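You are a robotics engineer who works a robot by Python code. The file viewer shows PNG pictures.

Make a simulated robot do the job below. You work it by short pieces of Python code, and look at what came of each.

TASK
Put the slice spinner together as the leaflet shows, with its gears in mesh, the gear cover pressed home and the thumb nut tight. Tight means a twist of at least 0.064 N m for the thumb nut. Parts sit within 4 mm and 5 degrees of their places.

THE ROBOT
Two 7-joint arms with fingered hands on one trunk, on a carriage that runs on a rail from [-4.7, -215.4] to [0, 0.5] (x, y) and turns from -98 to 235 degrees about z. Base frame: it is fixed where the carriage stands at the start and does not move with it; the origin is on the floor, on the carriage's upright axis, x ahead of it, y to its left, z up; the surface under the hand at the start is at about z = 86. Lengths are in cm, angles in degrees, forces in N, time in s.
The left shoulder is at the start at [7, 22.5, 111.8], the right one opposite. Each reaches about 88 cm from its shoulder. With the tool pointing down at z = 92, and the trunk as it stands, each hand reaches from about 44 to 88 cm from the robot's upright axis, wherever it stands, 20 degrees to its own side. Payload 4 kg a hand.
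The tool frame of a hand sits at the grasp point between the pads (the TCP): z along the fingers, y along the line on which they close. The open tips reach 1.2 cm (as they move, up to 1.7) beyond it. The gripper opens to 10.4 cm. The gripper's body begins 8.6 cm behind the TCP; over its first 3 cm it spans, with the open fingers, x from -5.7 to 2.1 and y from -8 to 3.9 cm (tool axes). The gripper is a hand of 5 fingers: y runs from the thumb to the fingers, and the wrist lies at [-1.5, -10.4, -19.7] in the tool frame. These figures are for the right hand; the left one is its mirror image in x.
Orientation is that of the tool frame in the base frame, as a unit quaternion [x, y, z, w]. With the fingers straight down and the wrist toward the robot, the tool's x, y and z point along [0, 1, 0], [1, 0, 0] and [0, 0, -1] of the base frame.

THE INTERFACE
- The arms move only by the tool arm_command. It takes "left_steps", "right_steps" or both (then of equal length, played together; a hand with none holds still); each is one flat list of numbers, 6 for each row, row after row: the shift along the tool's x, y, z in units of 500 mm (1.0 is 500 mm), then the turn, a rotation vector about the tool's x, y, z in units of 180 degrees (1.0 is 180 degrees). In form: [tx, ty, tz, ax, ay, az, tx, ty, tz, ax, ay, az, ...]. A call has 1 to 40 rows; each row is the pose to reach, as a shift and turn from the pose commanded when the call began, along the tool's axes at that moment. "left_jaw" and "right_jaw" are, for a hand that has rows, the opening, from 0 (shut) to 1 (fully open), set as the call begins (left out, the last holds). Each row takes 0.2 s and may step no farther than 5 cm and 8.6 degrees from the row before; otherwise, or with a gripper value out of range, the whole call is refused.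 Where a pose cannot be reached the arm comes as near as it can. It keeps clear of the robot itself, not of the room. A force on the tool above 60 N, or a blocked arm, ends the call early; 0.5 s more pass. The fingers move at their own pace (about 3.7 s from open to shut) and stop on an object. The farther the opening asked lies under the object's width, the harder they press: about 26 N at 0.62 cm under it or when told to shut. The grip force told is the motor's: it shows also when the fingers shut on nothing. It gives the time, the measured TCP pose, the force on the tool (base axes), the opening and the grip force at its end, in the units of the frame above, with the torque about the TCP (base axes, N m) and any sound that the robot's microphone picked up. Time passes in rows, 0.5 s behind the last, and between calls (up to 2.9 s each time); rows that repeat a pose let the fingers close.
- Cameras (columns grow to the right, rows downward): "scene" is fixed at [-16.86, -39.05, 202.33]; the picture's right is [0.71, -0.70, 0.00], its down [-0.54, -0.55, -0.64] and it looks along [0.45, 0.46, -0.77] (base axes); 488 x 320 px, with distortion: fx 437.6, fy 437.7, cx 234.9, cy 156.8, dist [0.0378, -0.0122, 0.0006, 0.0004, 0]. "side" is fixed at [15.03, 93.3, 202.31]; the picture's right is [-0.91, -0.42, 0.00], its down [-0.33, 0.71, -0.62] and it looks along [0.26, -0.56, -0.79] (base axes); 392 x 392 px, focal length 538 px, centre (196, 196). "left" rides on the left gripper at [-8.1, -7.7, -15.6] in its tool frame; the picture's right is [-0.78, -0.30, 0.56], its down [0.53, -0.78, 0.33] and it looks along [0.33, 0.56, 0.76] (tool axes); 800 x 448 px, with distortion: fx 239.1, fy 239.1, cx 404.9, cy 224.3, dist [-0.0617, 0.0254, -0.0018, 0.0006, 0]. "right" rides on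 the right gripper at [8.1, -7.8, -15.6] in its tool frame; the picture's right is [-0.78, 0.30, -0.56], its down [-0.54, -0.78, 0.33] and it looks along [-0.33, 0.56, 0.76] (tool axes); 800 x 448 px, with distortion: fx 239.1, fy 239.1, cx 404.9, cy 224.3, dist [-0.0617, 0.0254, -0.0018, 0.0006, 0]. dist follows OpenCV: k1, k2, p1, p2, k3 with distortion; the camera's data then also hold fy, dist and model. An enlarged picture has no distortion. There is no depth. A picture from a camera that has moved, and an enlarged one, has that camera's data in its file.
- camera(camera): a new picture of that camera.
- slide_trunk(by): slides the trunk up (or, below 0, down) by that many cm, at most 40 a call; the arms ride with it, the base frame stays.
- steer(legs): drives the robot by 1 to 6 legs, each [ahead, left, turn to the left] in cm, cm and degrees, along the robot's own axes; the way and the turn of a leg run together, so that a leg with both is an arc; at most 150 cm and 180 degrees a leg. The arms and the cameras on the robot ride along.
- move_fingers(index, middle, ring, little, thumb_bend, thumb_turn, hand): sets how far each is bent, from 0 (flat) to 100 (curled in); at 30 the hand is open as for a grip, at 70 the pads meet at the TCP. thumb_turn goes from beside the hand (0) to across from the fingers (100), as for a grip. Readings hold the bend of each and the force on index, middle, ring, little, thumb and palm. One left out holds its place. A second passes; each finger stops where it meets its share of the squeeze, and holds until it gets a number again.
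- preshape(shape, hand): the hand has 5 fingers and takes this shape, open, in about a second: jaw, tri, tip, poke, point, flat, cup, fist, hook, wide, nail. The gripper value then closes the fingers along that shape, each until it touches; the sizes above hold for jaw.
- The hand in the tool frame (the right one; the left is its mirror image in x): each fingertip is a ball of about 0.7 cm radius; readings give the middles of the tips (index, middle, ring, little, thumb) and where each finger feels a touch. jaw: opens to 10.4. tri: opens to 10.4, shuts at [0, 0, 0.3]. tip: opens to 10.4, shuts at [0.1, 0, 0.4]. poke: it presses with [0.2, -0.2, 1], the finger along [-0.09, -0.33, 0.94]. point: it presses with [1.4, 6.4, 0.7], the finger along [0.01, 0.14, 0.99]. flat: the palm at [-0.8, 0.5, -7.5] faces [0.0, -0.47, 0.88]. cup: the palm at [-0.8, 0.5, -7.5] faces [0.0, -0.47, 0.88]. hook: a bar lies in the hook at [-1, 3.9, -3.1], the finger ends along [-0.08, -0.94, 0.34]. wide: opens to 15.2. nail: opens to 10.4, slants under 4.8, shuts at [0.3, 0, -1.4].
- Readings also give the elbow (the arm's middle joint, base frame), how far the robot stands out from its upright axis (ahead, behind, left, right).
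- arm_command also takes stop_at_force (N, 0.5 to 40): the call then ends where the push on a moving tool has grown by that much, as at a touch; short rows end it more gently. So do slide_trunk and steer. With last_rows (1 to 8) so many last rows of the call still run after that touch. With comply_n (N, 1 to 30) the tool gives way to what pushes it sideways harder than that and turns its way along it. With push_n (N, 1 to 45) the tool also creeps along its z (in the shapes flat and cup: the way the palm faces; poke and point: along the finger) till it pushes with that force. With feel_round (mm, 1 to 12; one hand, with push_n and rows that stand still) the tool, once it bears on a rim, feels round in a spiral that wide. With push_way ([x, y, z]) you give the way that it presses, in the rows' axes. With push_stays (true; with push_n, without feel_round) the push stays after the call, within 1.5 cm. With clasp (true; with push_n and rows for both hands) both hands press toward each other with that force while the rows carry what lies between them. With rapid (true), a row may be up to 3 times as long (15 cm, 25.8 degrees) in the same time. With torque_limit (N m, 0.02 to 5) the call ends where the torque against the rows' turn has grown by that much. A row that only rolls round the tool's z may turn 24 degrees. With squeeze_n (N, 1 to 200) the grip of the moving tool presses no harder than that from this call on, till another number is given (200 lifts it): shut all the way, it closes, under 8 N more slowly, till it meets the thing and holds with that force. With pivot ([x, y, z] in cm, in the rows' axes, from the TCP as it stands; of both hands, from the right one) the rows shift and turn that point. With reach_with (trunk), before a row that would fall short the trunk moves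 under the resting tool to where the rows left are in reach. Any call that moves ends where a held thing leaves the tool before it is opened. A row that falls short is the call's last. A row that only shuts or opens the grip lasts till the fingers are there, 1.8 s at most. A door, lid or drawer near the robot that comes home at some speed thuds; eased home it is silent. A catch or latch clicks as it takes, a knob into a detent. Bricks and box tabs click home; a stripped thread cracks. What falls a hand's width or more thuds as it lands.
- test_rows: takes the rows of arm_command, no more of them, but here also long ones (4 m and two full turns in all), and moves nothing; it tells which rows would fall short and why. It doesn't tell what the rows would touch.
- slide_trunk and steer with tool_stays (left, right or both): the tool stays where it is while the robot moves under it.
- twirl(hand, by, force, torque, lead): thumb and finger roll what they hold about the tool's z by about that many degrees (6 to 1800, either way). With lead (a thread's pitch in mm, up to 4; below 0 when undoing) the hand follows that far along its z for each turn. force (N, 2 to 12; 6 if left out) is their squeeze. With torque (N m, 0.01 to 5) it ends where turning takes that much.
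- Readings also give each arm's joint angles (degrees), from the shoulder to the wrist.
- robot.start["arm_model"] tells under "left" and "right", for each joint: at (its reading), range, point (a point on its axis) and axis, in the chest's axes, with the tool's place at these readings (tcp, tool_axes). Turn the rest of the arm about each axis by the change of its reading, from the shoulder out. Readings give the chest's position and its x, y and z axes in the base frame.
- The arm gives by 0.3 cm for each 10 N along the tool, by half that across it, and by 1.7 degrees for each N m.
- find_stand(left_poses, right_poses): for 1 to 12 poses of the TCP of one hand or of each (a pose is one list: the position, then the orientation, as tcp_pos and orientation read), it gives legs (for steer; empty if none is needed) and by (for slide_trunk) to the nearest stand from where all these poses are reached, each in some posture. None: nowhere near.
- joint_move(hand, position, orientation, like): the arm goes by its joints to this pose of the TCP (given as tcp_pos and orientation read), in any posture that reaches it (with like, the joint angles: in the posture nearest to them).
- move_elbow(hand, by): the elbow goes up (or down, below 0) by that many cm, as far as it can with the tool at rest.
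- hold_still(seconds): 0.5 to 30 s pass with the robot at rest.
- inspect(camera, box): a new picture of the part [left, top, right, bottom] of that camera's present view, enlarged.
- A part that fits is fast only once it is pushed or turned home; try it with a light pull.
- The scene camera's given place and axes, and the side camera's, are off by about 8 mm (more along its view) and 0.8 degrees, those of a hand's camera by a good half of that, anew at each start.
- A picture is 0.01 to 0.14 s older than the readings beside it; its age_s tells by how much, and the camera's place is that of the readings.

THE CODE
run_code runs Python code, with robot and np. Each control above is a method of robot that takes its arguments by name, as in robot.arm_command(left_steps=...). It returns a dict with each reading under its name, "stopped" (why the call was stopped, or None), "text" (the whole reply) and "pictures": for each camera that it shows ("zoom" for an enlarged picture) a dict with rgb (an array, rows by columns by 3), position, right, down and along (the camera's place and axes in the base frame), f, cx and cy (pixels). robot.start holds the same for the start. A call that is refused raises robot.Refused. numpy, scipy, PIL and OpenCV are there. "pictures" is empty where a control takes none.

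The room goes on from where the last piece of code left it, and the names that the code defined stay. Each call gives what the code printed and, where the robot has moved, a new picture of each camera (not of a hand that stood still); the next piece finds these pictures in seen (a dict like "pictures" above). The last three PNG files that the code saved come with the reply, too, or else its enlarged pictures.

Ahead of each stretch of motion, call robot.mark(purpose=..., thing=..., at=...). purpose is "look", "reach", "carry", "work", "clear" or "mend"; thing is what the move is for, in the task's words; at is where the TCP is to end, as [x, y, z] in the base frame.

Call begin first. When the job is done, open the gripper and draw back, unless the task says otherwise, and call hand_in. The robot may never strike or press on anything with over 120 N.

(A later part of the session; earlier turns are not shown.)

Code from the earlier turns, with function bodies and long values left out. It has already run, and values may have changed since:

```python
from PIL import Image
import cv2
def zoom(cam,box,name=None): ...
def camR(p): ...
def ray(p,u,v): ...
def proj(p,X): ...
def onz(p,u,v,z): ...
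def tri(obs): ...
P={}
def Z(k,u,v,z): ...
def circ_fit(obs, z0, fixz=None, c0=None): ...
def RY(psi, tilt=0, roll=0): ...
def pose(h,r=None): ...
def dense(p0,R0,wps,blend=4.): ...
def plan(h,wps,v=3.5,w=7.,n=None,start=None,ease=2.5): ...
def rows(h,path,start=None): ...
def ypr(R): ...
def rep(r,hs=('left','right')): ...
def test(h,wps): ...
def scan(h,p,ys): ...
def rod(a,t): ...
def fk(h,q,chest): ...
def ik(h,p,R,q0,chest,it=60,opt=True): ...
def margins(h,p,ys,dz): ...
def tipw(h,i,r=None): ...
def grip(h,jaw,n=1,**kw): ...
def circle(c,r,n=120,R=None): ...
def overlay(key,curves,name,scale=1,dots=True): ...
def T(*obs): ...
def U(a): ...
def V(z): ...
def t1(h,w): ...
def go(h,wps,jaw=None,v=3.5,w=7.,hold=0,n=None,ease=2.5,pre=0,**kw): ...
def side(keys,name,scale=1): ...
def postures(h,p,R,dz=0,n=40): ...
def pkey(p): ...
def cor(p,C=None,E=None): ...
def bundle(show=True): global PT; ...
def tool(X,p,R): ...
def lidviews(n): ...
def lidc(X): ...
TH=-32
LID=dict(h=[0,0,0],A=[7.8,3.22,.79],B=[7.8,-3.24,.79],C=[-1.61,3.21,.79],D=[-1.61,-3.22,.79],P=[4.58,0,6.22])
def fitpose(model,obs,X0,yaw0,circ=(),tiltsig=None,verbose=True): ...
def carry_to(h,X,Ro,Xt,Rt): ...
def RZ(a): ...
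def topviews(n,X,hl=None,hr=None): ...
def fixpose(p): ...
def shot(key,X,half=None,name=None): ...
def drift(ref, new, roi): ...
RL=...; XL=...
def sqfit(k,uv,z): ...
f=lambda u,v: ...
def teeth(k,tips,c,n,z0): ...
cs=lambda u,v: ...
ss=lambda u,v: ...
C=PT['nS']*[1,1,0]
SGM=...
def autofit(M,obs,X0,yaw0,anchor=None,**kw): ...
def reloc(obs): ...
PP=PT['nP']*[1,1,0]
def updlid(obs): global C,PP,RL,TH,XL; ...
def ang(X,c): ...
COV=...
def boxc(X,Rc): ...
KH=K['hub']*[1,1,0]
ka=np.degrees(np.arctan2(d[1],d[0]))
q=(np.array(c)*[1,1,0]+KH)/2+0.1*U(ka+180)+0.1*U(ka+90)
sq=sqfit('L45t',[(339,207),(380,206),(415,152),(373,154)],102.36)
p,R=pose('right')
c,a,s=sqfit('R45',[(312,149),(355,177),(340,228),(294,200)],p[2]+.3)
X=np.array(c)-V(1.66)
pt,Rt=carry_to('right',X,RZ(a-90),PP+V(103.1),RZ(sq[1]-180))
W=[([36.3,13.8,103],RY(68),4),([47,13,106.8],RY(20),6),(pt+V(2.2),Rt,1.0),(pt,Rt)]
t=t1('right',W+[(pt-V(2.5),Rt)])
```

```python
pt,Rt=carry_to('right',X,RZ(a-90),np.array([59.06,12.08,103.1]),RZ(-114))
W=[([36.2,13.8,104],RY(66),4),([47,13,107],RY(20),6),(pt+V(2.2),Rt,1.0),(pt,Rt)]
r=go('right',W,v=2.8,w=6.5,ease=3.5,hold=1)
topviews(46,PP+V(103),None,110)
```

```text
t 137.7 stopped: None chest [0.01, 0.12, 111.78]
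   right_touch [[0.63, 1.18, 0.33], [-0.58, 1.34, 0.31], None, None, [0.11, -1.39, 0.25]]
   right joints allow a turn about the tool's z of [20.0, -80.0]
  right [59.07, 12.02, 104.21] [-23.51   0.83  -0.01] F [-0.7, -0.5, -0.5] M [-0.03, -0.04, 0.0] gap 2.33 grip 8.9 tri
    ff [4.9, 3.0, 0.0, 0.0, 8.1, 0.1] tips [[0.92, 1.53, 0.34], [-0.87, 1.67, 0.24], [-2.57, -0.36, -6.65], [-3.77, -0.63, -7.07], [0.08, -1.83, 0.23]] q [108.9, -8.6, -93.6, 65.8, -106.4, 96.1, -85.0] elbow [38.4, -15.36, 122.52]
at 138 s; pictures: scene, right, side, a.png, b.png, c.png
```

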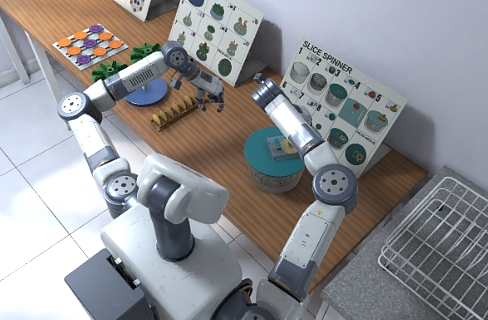

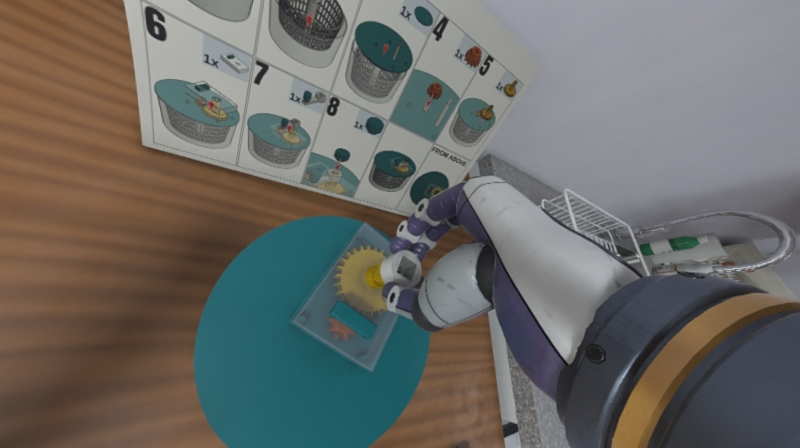

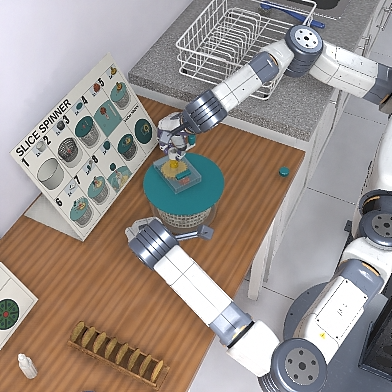

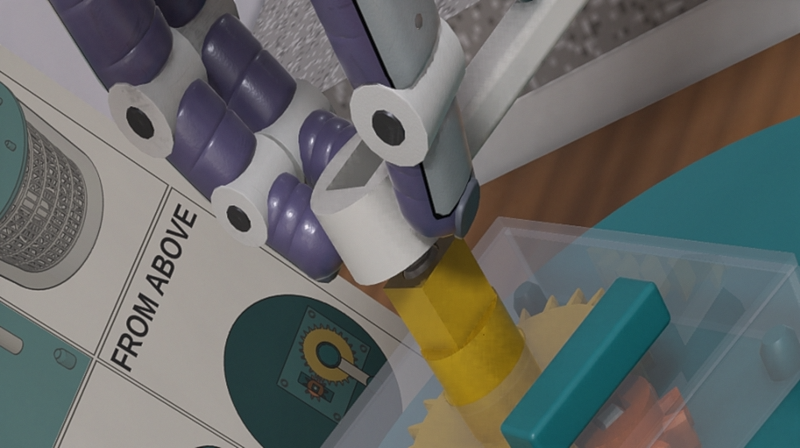

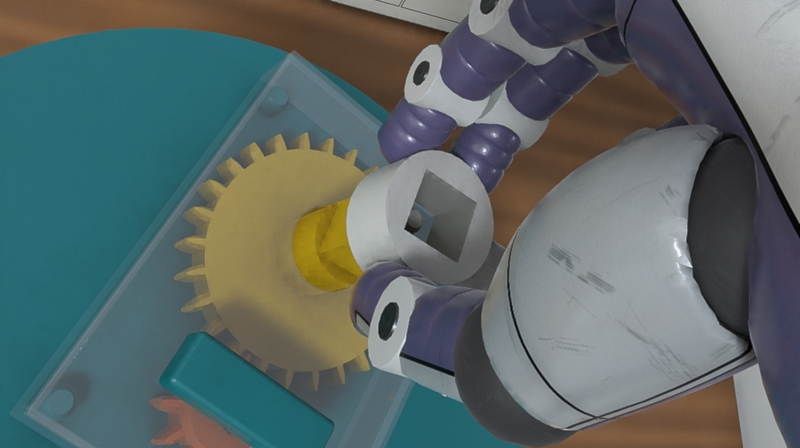

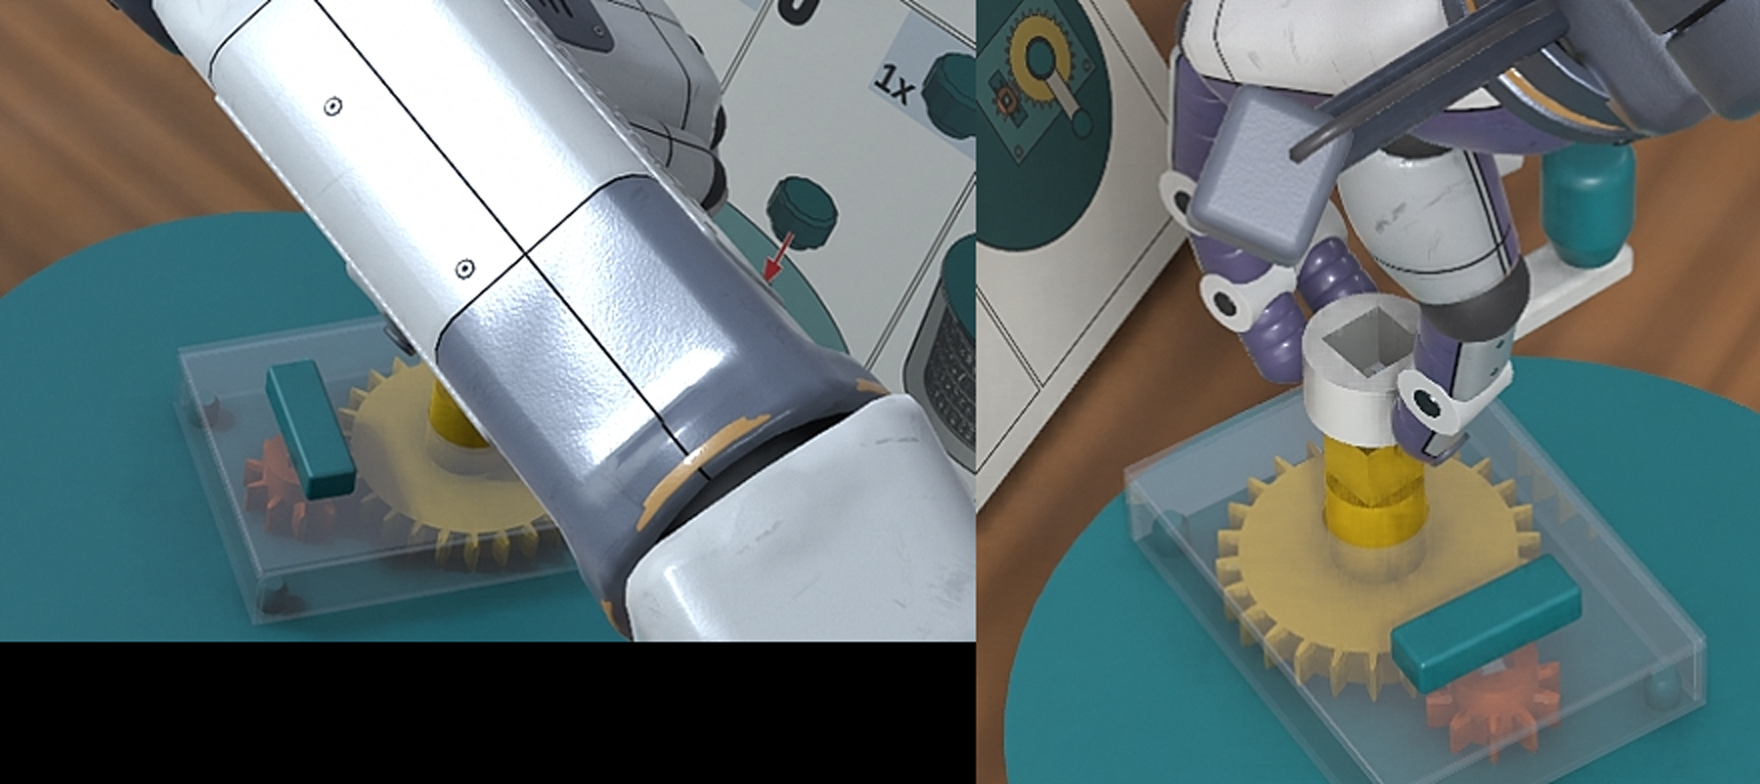

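```python
reloc([('nA','R46',280,96),('nC','R46',62,402),('nc4','R46',294,51),('nc3','R46',22,413)])
reloc([('nc1','L46',499,216),('nc2','L46',794,253)])
CRM=np.array([[a_*.742,b_*.742,1.66] for a_ in(1,-1) for b_ in(1,-1)]+[[0,0,1.66]])
tp=[0,0,1.66];bt=[0,0,0]
Xk,Rk=autofit(CRM,{'R46':[(441,215.5),(427,168),(477,203),(457,263),(404,228)],'S46':[ss(1372,342),ss(1321,340),ss(1375,307),ss(1367,377)],'L46':[(366,161),(326,190),(367,186)]},PP+V(102.9),-114,-1,
 circ=[(tp,1.445,'R46',386,205),(tp,1.445,'R46',494,228),(tp,1.445,'R46',435,150),(bt,1.445,'R46',346,222),(bt,1.445,'R46',365,177),(tp,1.445,'L46',310,203),(bt,1.445,'L46',370,285),(bt,1.445,'L46',410,267),(tp,1.445,'S46')+ss(1302,345),(bt,1.445,'S46')+ss(1370,447)])
Xg,Rg=autofit(np.array([list(3.53*U(360/26*i)+V(z)) for i in range(26) for z in(0.,)]+[[0,0,0]]),{'R46':[(174,246),(175,278),(180,310),(183,217),(198,190),(218,167)],'S46':[ss(1337,695),ss(1374,699),ss(1301,684)]},PP+V(97.36),-24.3,None,tiltsig=.3,
 circ=[([0,0,.97],2.97,'R46',205,255),([0,0,.97],2.97,'R46',300,149),([0,0,.97],2.97,'R46',300,371),([0,0,.97],2.97,'R46',240,174)])
print([Z('L46',u,v,102.36).round(2) for u,v in[(383,288),(425,287)]],[(Xk+Rk.apply(m-V(1.66))).round(2) for m in CRM[:4]],[Z('S45t',*ss(u,v),102.36).round(2) for u,v in[(1200,116),(1247,153),(1302,122)]])
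```

```text
reloc [ 0.08 -0.05 -0.02  0.01 -0.01  0.08] before [ 1. -1.  2. -5.  1. -3.  5. -3.] after [-0.5  0.9 -0.7 -1.1 -0.7 -1.1  2.2  0.7]
reloc [-0.04 -0.01  0.03 -0.12 -0.07 -0.04] before [-1. -6.  2. -5.] after [-1.1 -0.4  1.   0.2]
pos [ 59.07  11.94 102.85] tilt about x,y [ 1.65 -0.85] yaw -114.3 res [ 0.7 -0.5 -0.2  0.9 -0.4 -0.6 -0.1 -1.3  0.3  0.5  0.2  0.   0.4 -0.8  1.2 -0.5  0.1  0.7 -0.1 -2.1 -0.3 -0.4 -1.5 -0.1 -0.4  0.6  0.1  0.2 -0.1  0.9 -1.3
 -1.2  0.2 -0.7 -0. ]
pos [59.05 11.99 97.35] tilt about x,y [-0.15  0.12] yaw -24.05 res [ 0.4  0.1 -1.1  1.4  1.3  2.2 -0.5 -2.3 -0.7 -2.7 -0.6 -1.6 -0.8  0.5  0.6  0.5 -1.2  0.5  2.   1.3  0.   1.5 -0.5  0.4  0. ]
[array([ 59.9 ,  12.58, 102.36]), array([ 58.47,  13.21, 102.36])] [array([ 59.44,  10.96, 102.83]), array([ 58.09,  11.57, 102.82]), array([ 60.05,  12.31, 102.87]), array([ 58.7 ,  12.92, 102.87])] [array([ 60.03,  12.49, 102.36]), array([ 58.68,  13.01, 102.36]), array([ 58.02,  11.75, 102.36])]
at 138 s; pictures: none, as the robot has not moved
```

```python
p1,R1=carry_to('right',Xk,Rk,[59.08,12.02,102.65],RZ(-114.1))
r=go('right',[(p1,R1,.05),(p1-V(2.4),R1)],v=0.25,w=1,ease=1,stop_at_force=3)
topviews(47,PP+V(102),None,110)
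```

```text
t 140.9 stopped: stopped in row 12 (right hand): the force on the tool changed by as much as was asked; the commanded pose now lies on the row's line, as far along as the tool got chest [0.0, 0.11, 111.78]
   right_touch [[0.66, 1.15, 0.43], [-0.61, 1.35, 0.32], None, None, [0.06, -1.45, 0.32]]
   right joints allow a turn about the tool's z of [20.0, -80.0]
   stopped in row 12 (right hand) the force on the tool changed by as much as was asked; the commanded pose now lies on the row's line, as far along as the tool got
  right [59.1, 12.19, 101.94] [-23.52   0.84  -1.91] F [0.4, -0.5, 0.7] M [0.01, -0.03, 0.01] gap 2.39 grip 8.7 tri
    ff [4.3, 3.4, 0.0, 0.1, 7.9, 0.1] tips [[0.95, 1.53, 0.36], [-0.87, 1.67, 0.24], [-2.57, -0.36, -6.65], [-3.77, -0.63, -7.07], [0.08, -1.83, 0.23]] q [107.1, -9.8, -95.4, 64.8, -106.9, 95.6, -85.1] elbow [38.98, -14.65, 121.3]
at 141 s; pictures: scene, right, side, a.png, b.png, c.png
```

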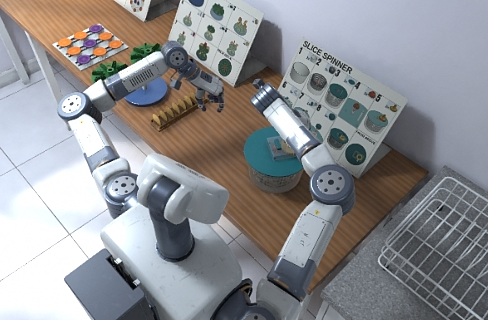

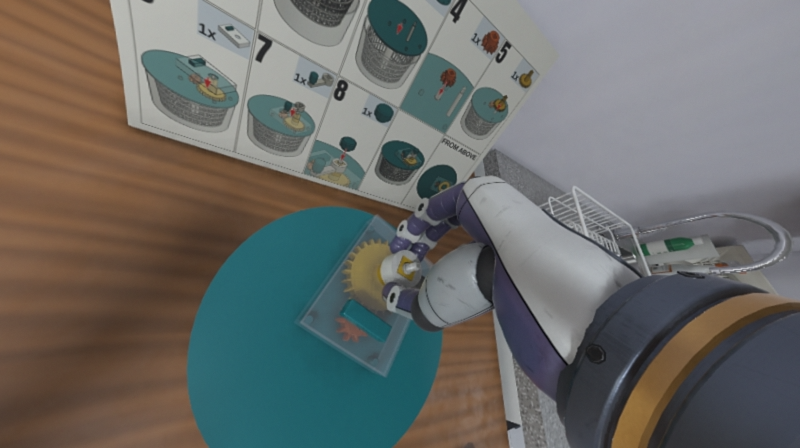

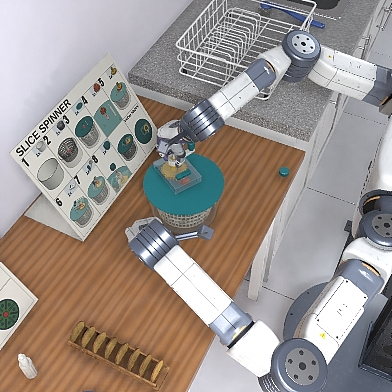

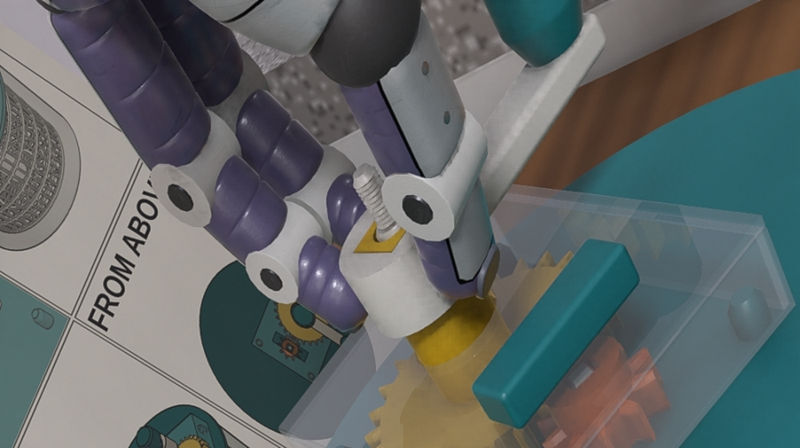

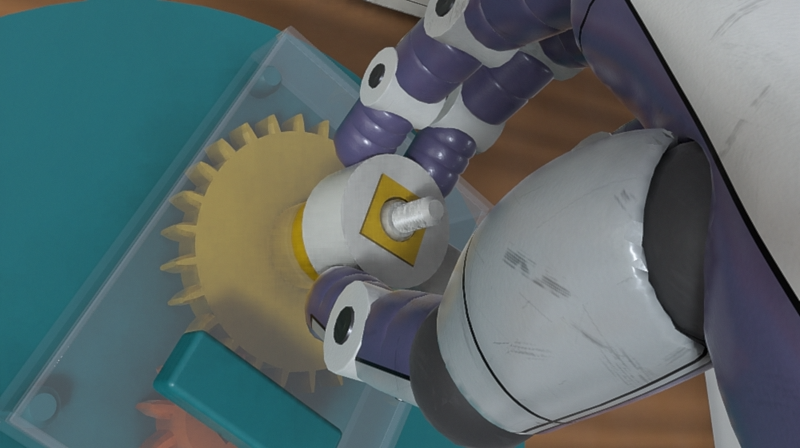

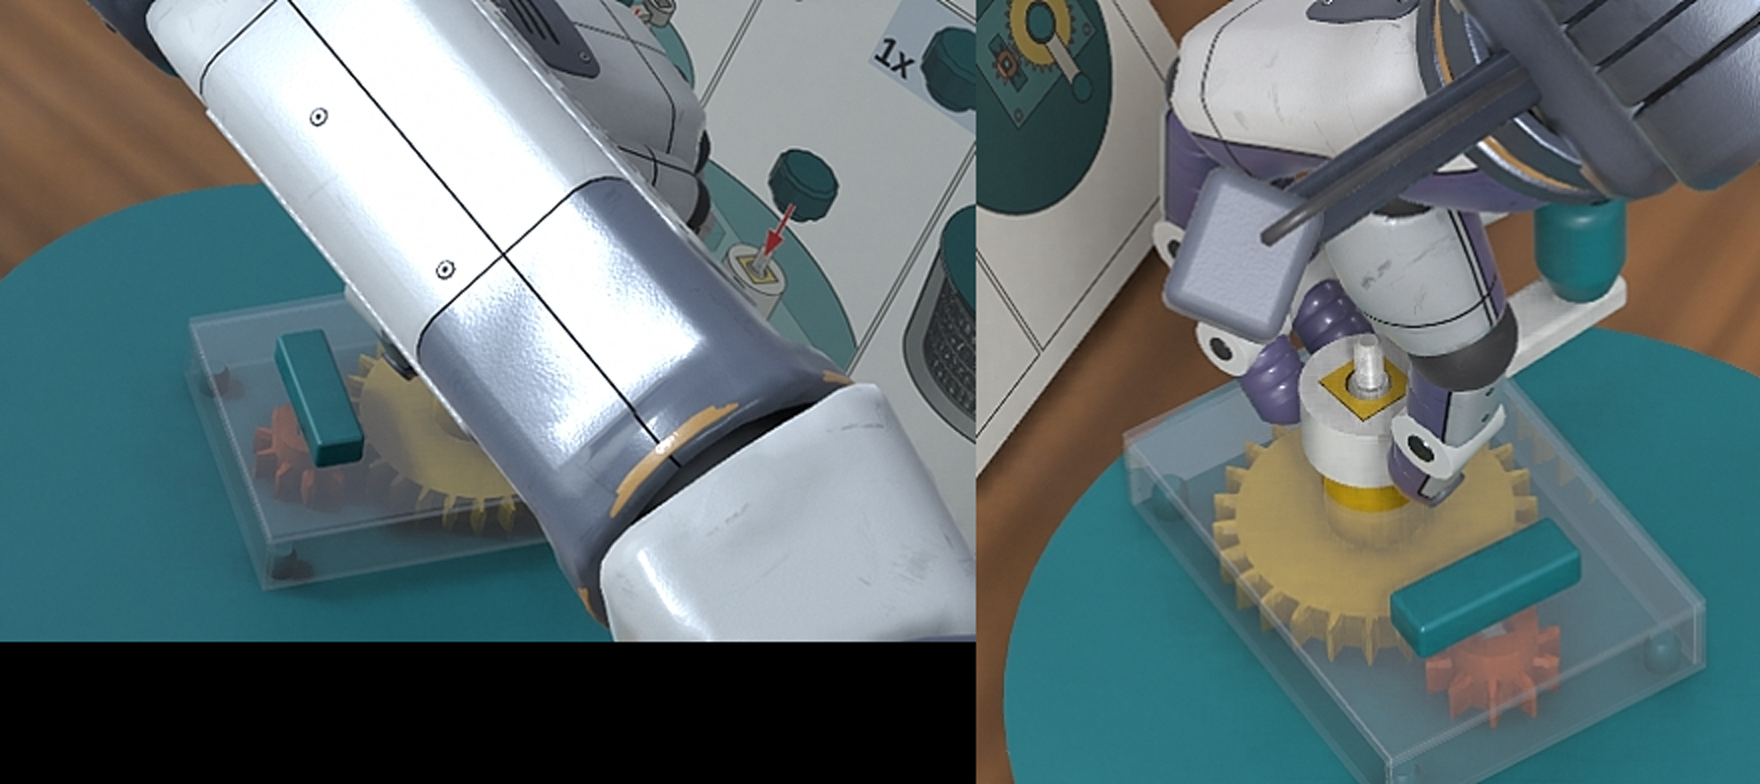

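```python
BLc,BRc,TLc=PT['leafBL'],PT['leafBR'],PT['leafTL']
def rect(key,u0,u1,v0,v1,n=600):
    uu,vv=np.meshgrid(np.linspace(u0,u1,n),np.linspace(v1,v0,n)); ex=(BRc-BLc)/np.linalg.norm(BRc-BLc); ey=TLc-BLc; ey-=ex*(ey@ex); ey/=np.linalg.norm(ey)
    uv=proj(cor(P[key]),BLc+uu.reshape(-1,1)*ex+vv.reshape(-1,1)*ey).reshape(n,n,2).astype(np.float32)
    return cv2.remap(P[key]['rgb'],uv[...,0],uv[...,1],cv2.INTER_CUBIC)
Xf=BLc+(BRc-BLc)*.885+(TLc-BLc)*.22
shot('L48',Xf);shot('S48',Xf)
Image.fromarray(np.hstack([rect('L48',32.5,41.5,2,11),rect('S48',32.5,41.5,2,11)])).save('a.png')
NT=PT['nut'].copy();shot('C48',NT);shot('S48n',NT);side(['C48','S48n'],'b.png',2);shot('R48',NT,None,'c.png')
print(NT,proj(cor(P['C48']),NT)*2,proj(cor(P['S48n']),NT)*2+[976,0],proj(cor(P['R48']),NT))
```

```text
[34.898 -8.518 87.842] [[488.217 322.115]] [[1365.854  390.978]] [[398.392 572.443]]
at 141 s; pictures: a.png, b.png, c.png
```

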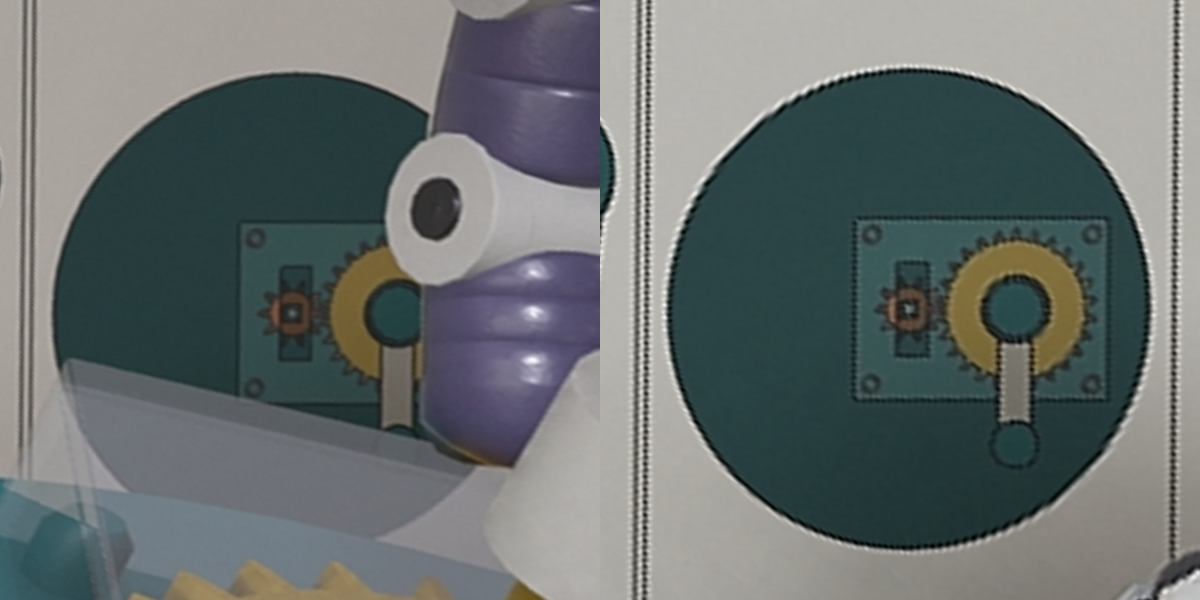

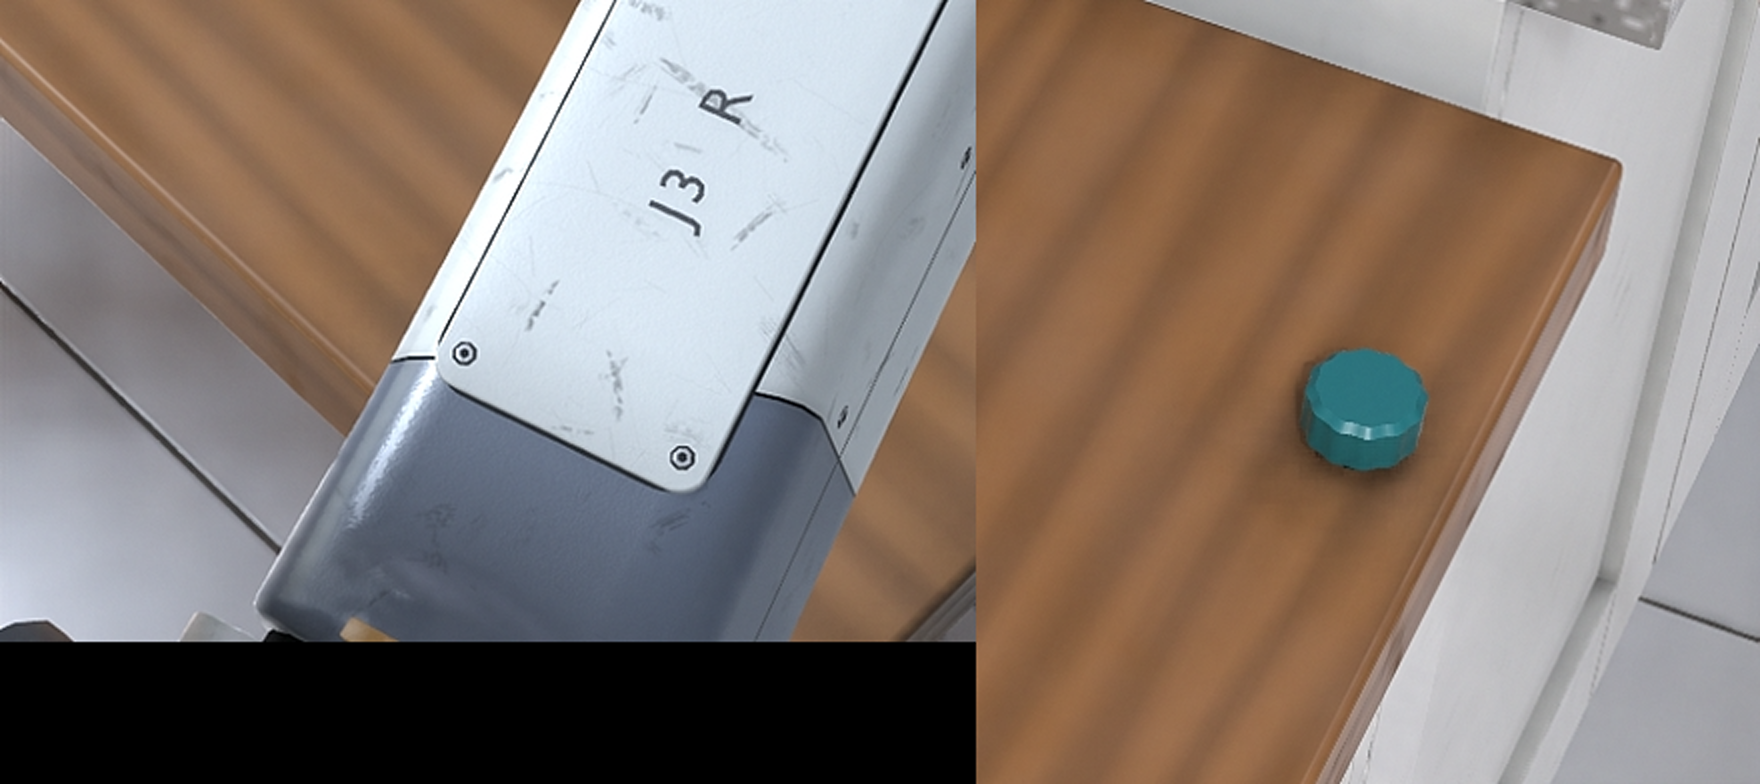

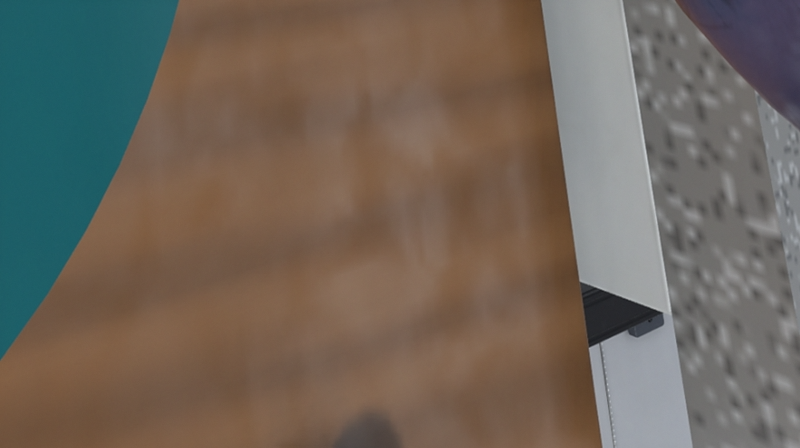

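```python
p,R=pose('right');piv=np.array([59.08,12.04,p[2]]);D=RZ(-7.5)
robot.mark(purpose='work',thing='crank',at=p.tolist())
shot('S49a',C+V(98))
r=go('right',[(piv+D.apply(p-piv),D*R)],w=1.8,ease=2)
shot('S49',C+V(98));side(['S49a','S49'],'a.png',2);shot('R49',PP+V(100),110,'b.png')
for y in(-20,-30,-40,-50): print(y,t1('right',[(p+V(6),R),([44,-3,106],RY(y)),([34.9,-8.5,97],RY(y)),([34.9,-8.5,87.3],RY(y)),([34.9,-8.5,100],RY(y)),([48,3,108],RY(15)),(PP+V(108),RY(55)),(PP+V(104),RY(55)),(PP+V(104),RY(-15))]))
```

```text
t 142.5 stopped: None chest [-0.01, 0.11, 111.78]
   right_touch [[0.7, 1.24, 0.28], [-0.58, 1.31, 0.26], None, None, [0.01, -1.38, 0.21]]
   right joints allow a turn about the tool's z of [10.0, -80.0]
  right [59.27, 12.16, 101.92] [-30.52   0.91  -1.59] F [-1.0, -0.5, 0.1] M [0.01, 0.0, -0.02] gap 2.38 grip 9.4 tri
    ff [4.2, 3.6, 0.0, 0.0, 8.2, 0.1] tips [[0.95, 1.53, 0.36], [-0.87, 1.67, 0.24], [-2.57, -0.36, -6.65], [-3.77, -0.63, -7.07], [-0.01, -1.85, 0.34]] q [107.1, -12.3, -95.8, 60.8, -106.1, 98.8, -80.6] elbow [38.37, -13.19, 121.45]
-20 right hand would fall short: row 4, 5 (row 4: joint 4 at its end (1 is at the shoulder); short by 8.4 cm and 0.0 degrees; another posture of the arm reaches the last pose
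-30 every row is in reach
-40 every row is in reach
-50 every row is in reach
at 143 s; pictures: scene, right, side, a.png, b.png
```

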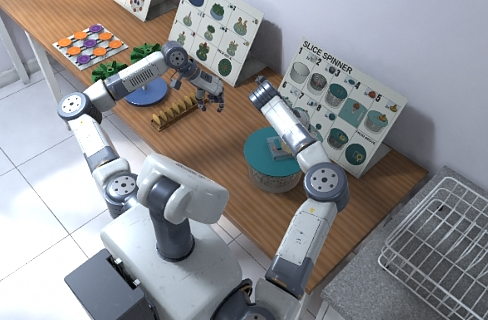

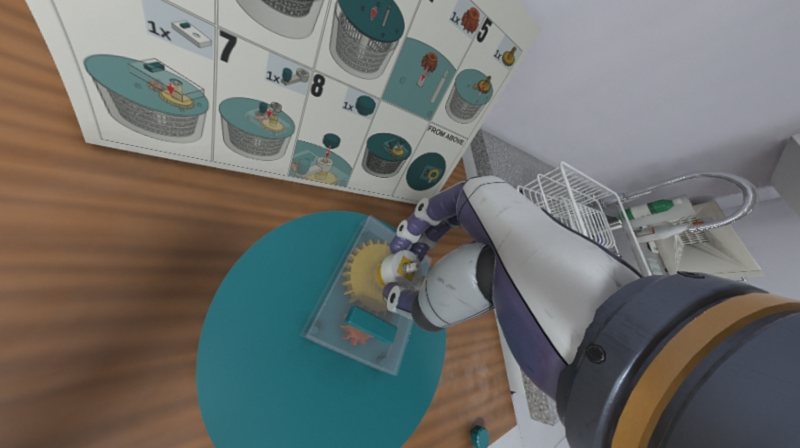

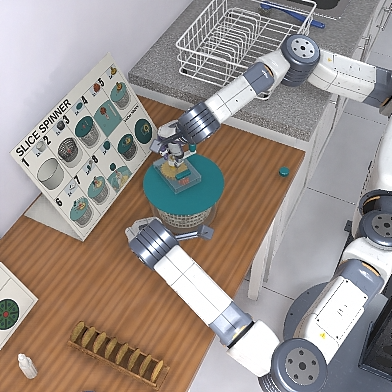

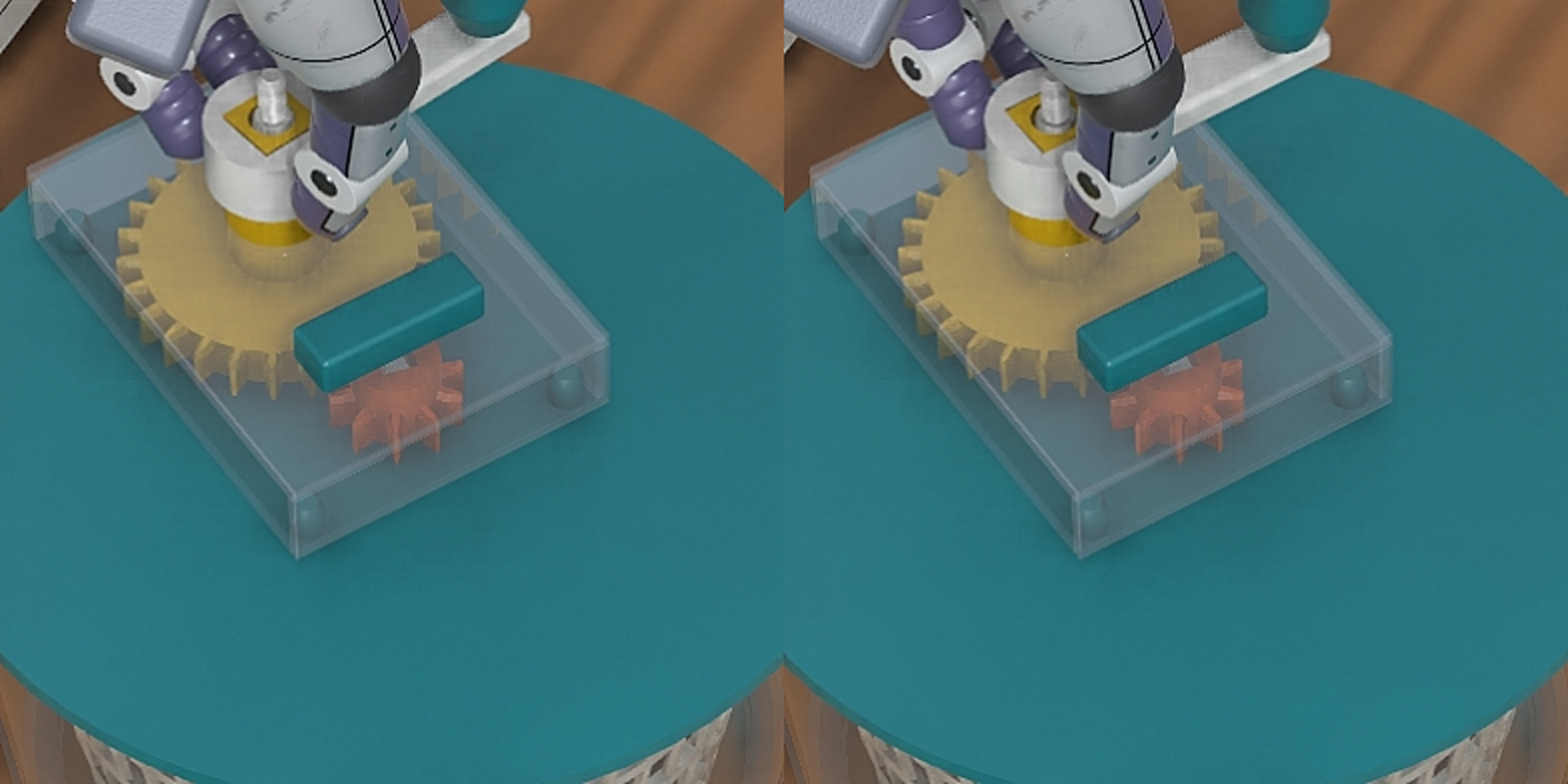

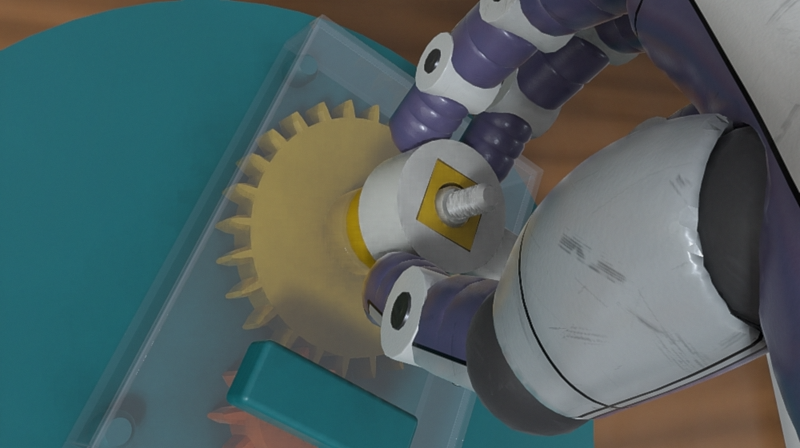

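```python
M=C+1.3*U(TH)+V(98.2)
shot('R50',M,None,'a.png');shot('L50',M,45,'b.png');shot('C50',M,22);shot('S50',M,18);side(['C50','S50'],'c.png',2)
```

```text
at 143 s; pictures: a.png, b.png, c.png
```

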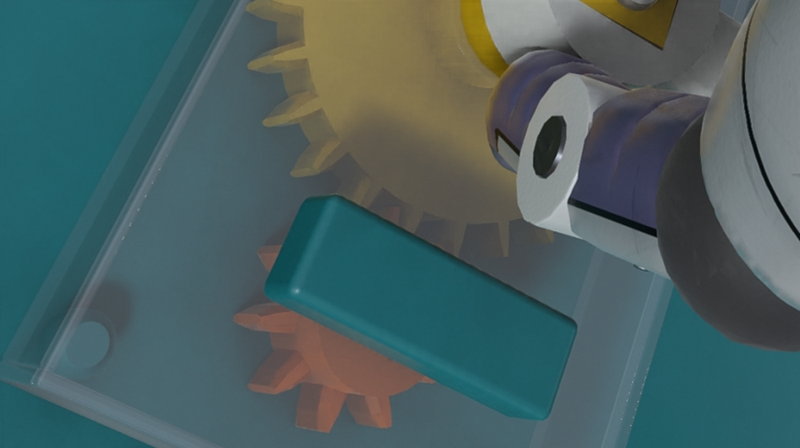

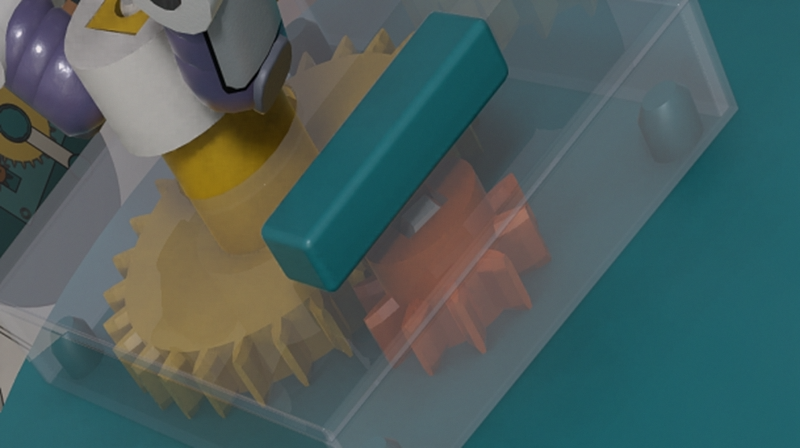

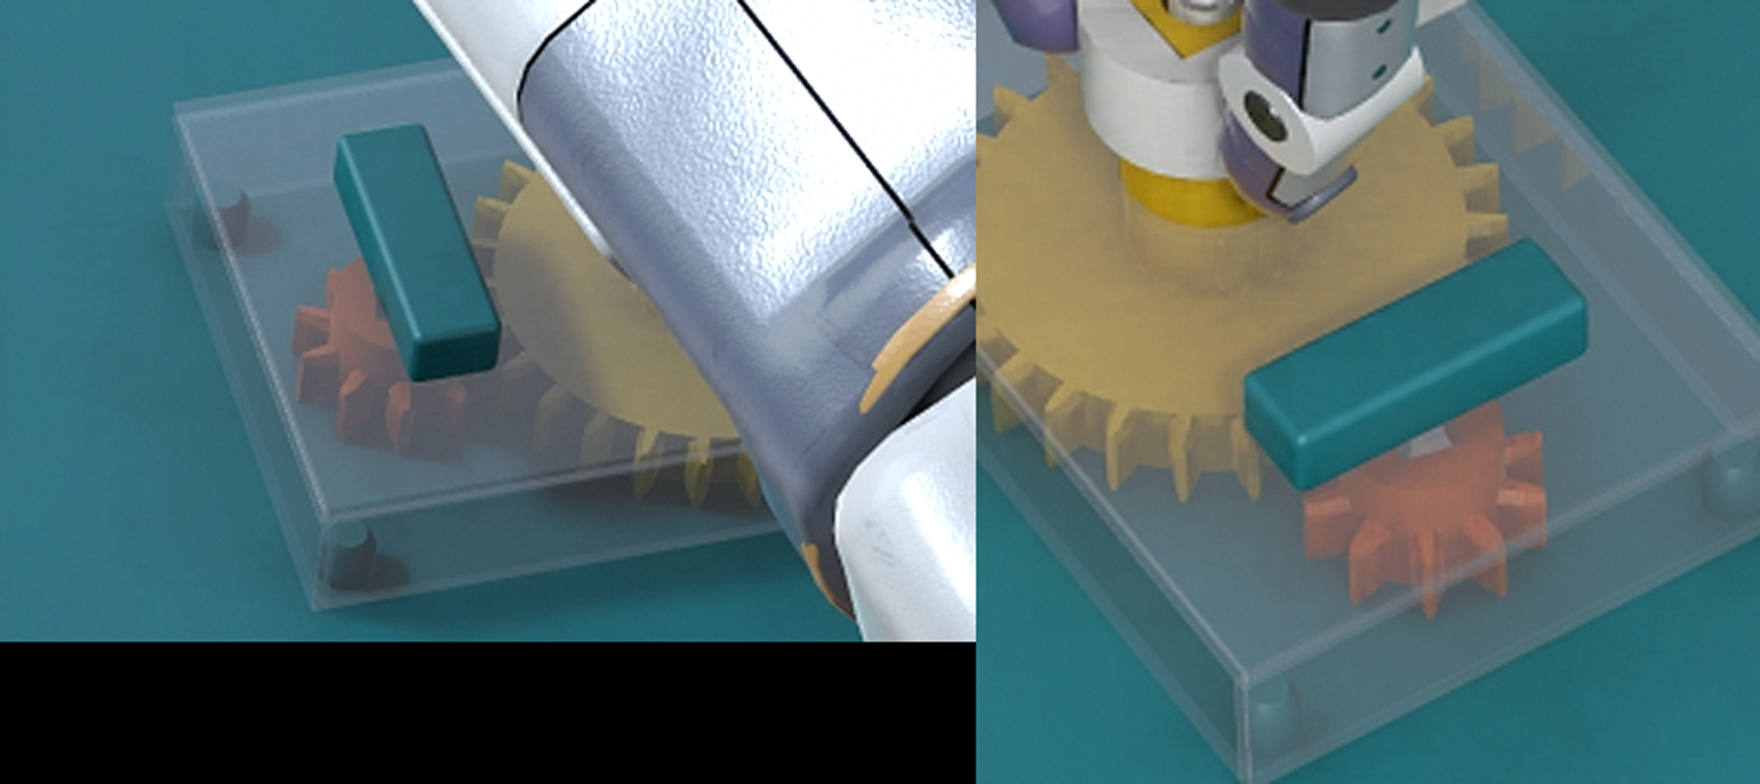

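```python
reloc([('nC','R50',86,345),('nc3','R50',31,384),('nc4','R49',321,14),('nP','R49',490,196)])
BT=np.array([list(3.53*U(360/26*i)+V(z)) for i in range(26) for z in(0.,)]+[[0,0,0]])
Xg,Rg=autofit(BT,{'R49':[(214,226),(215,263),(225,297),(242,329),(223,195)],'R50':[(247,67),(262,123),(290,175)],'S49':[cs(1003-784,387),cs(1041-784,397),cs(1080-784,397)]},PP+V(97.36),-30.5,None,tiltsig=.3,circ=[([0,0,.97],2.97,'R49',250,220),([0,0,.97],2.97,'R49',350,117)])
Xs,Rs=autofit(SGM[4:24:2],{'R50':[(233,319),(247,388),(297,428)],'S50':[ss(1430,618),ss(1353,603),ss(1504,598),ss(1544,546)],'C50':[cs(397,451),cs(340,440),cs(297,402)]},C+V(97.4),43.5,None,tiltsig=.3)
yg=ypr(Rg*RY(0))[0];ys_=ypr(Rs*RY(0))[0];dd=(Xg-Xs)[:2];a0=np.degrees(np.arctan2(dd[1],dd[0]));print('dist',np.linalg.norm(dd),a0)
print('small tooth lateral',[round(1.27*np.radians(ys_+36*k-a0),2) for k in(-3,-2,-1)],'big',[round(-3.3*np.radians(yg+360/26*k-a0-180),2) for k in(12,13,14)])
Image.fromarray(cv2.resize(cv2.normalize(P['R50']['rgb'][160:280,310:500],None,0,255,cv2.NORM_MINMAX),None,fx=5,fy=5,interpolation=cv2.INTER_CUBIC)).save('a.png')
```

```text
reloc [ 0.08 -0.08  0.03 -0.03 -0.03  0.07] before [ 8. -9.  9. -6.  3. -3.  3. -4.] after [ 0.4 -2.   0.1  2.   0.3 -0.4 -0.7 -0.4]
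pos [59.15 12.02 97.36] tilt about x,y [-0.07  0.03] yaw -28.69 res [ 0.2 -1.   0.3 -1.6 -0.1 -0.1  0.3 -0.2 -1.8 -4.5 -0.9 -0.9 -0.3  1.1  0.2  1.2  1.1  1.8  1.7 -0.   2.3 -0.5  2.4  0.1 -0.2  0.1  0. ]
pos [55.27 14.44 97.35] tilt about x,y [-0.05 -0.04] yaw 46.57 res [-1.5 -0.2 -0.4 -0.2 -1.2 -0.4  0.4 -0.9  1.2 -0.8 -0.1 -2.   1.  -1.3  1.4  2.1 -1.3  0.3 -0.6 -0.3 -0.2 -0.1  0. ]
dist 4.58125061990338 -31.935841507306154
small tooth lateral [np.float64(-0.65), np.float64(0.14), np.float64(0.94)] big [np.float64(0.61), np.float64(-0.19), np.float64(-0.98)]
at 143 s; pictures: a.png
```

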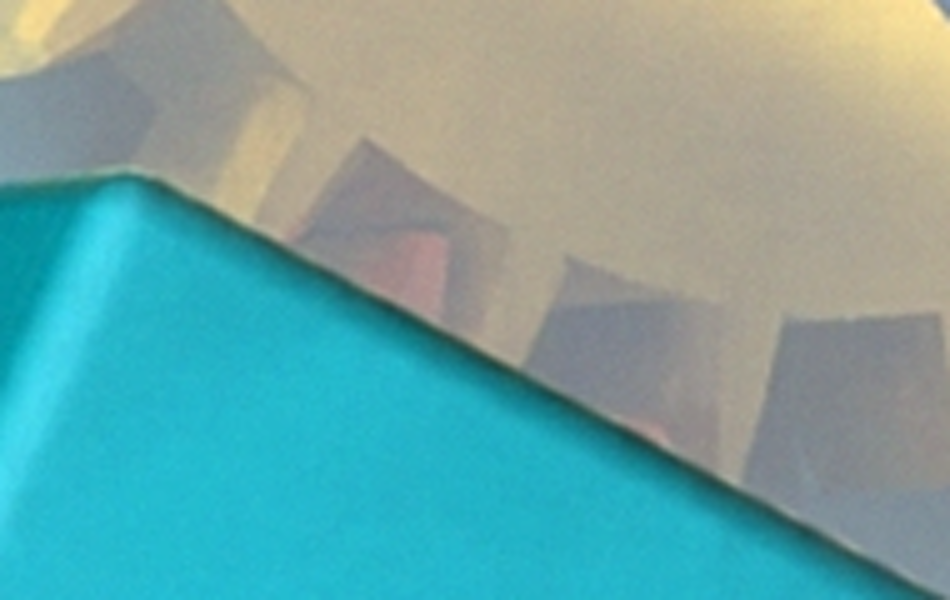

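```python
p,R=pose('right');N0=NT*[1,1,0]
robot.mark(purpose='clear',thing='crank',at=(p+V(6)).tolist())
r=grip('right',0.42)
robot.mark(purpose='reach',thing='thumb nut',at=(N0+V(87.3)).tolist())
r=go('right',[(p+V(6.5),R,2),([41,-5,105],RY(-40),6),(N0+V(96),RY(-40))],v=3.2,ease=3)
r=rep(robot.preshape(shape='tip',hand='right'),('right',))
r=go('right',[(N0+V(90.3),RY(-40))],jaw=0.44,v=0.9,hold=2)
shot('R51',NT,None,'a.png');shot('C51',NT);shot('S51',NT);side(['C51','S51'],'b.png',2);shot('C51t',C+V(99));shot('S51t',C+V(99));side(['C51t','S51t'],'c.png',2)
print(proj(cor(P['R51']),NT))
```

```text
t 144.1 stopped: None chest [0.01, 0.11, 111.78]
   left_mean force [0.24, -0.12, -0.01]
   right_mean force [0.05, 0.01, 0.15]
   right joints allow a turn about the tool's z of [10.0, -80.0]
  right [59.27, 12.16, 101.92] [-30.52   0.91  -1.59] F [-0.2, 0.2, 0.1] M [-0.01, 0.02, 0.01] gap 4.42 grip 0.1 tri
    ff [0.0, 0.0, 0.1, 0.1, 0.0, 0.0] tips [[0.8, 2.8, 0.35], [-0.95, 2.81, 0.29], [-2.49, -0.56, -5.67], [-3.62, -0.8, -6.32], [0.0, -2.98, 0.24]] q [107.1, -12.2, -95.8, 60.9, -106.1, 98.8, -80.6] elbow [38.37, -13.19, 121.45]
t 147.7 stopped: None chest [0.0, 0.1, 111.77]
   right joints allow a turn about the tool's z of [230.0, -20.0]
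  right [34.65, -8.28, 96.02] [-40.35  -0.26   0.01] F [0.4, -1.3, 0.2] M [-0.04, 0.0, 0.01] gap 4.42 grip 0.1 tri
    ff [0.0, 0.1, 0.0, 0.0, 0.0, 0.1] tips [[0.8, 2.8, 0.35], [-0.95, 2.81, 0.29], [-2.53, -0.66, -5.61], [-3.61, -0.78, -6.18], [0.0, -2.98, 0.24]] q [127.1, 14.9, -108.9, 137.7, -85.8, 93.2, -24.5] elbow [33.89, -29.38, 131.27]
t 148.6 stopped: None chest [0.01, 0.11, 111.77]
  right [34.68, -8.25, 96.05] [-40.35  -0.31  -0.14] F [-0.8, 0.4, 0.0] M [-0.01, 0.02, -0.01] gap 9.25 grip 0.0 tip
    ff [0.0, 0.0, 0.0, 0.0, 0.1, 0.0] tips [[0.04, 5.78, 0.24], [-0.93, -0.42, -4.29], [-2.53, -0.66, -5.61], [-3.61, -0.78, -6.18], [0.02, -5.93, 0.21]] q [127.1, 14.9, -108.8, 137.6, -85.8, 93.2, -24.6] elbow [33.89, -29.38, 131.27]
t 151.1 stopped: None chest [0.01, 0.11, 111.79]
   left_mean force [0.2, 0.35, 0.24]
   right_mean force [-0.21, -0.18, -0.28]
   right joints allow a turn about the tool's z of [230.0, -10.0]
  right [34.88, -8.6, 90.43] [-39.84   0.35  -0.21] F [0.2, -0.1, -0.1] M [0.01, -0.03, -0.01] gap 4.63 grip 0.2 tip
    ff [0.1, 0.0, 0.0, 0.0, 0.0, 0.0] tips [[0.11, 3.06, 0.34], [-0.9, -0.37, -4.63], [-2.49, -0.71, -5.54], [-3.59, -0.86, -6.11], [0.0, -3.09, 0.28]] q [120.5, 11.6, -116.7, 138.5, -95.8, 89.8, -18.7] elbow [36.36, -27.54, 128.09]
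[[402.827 220.146]]
at 151 s; pictures: scene, right, side, a.png, b.png, c.png
```

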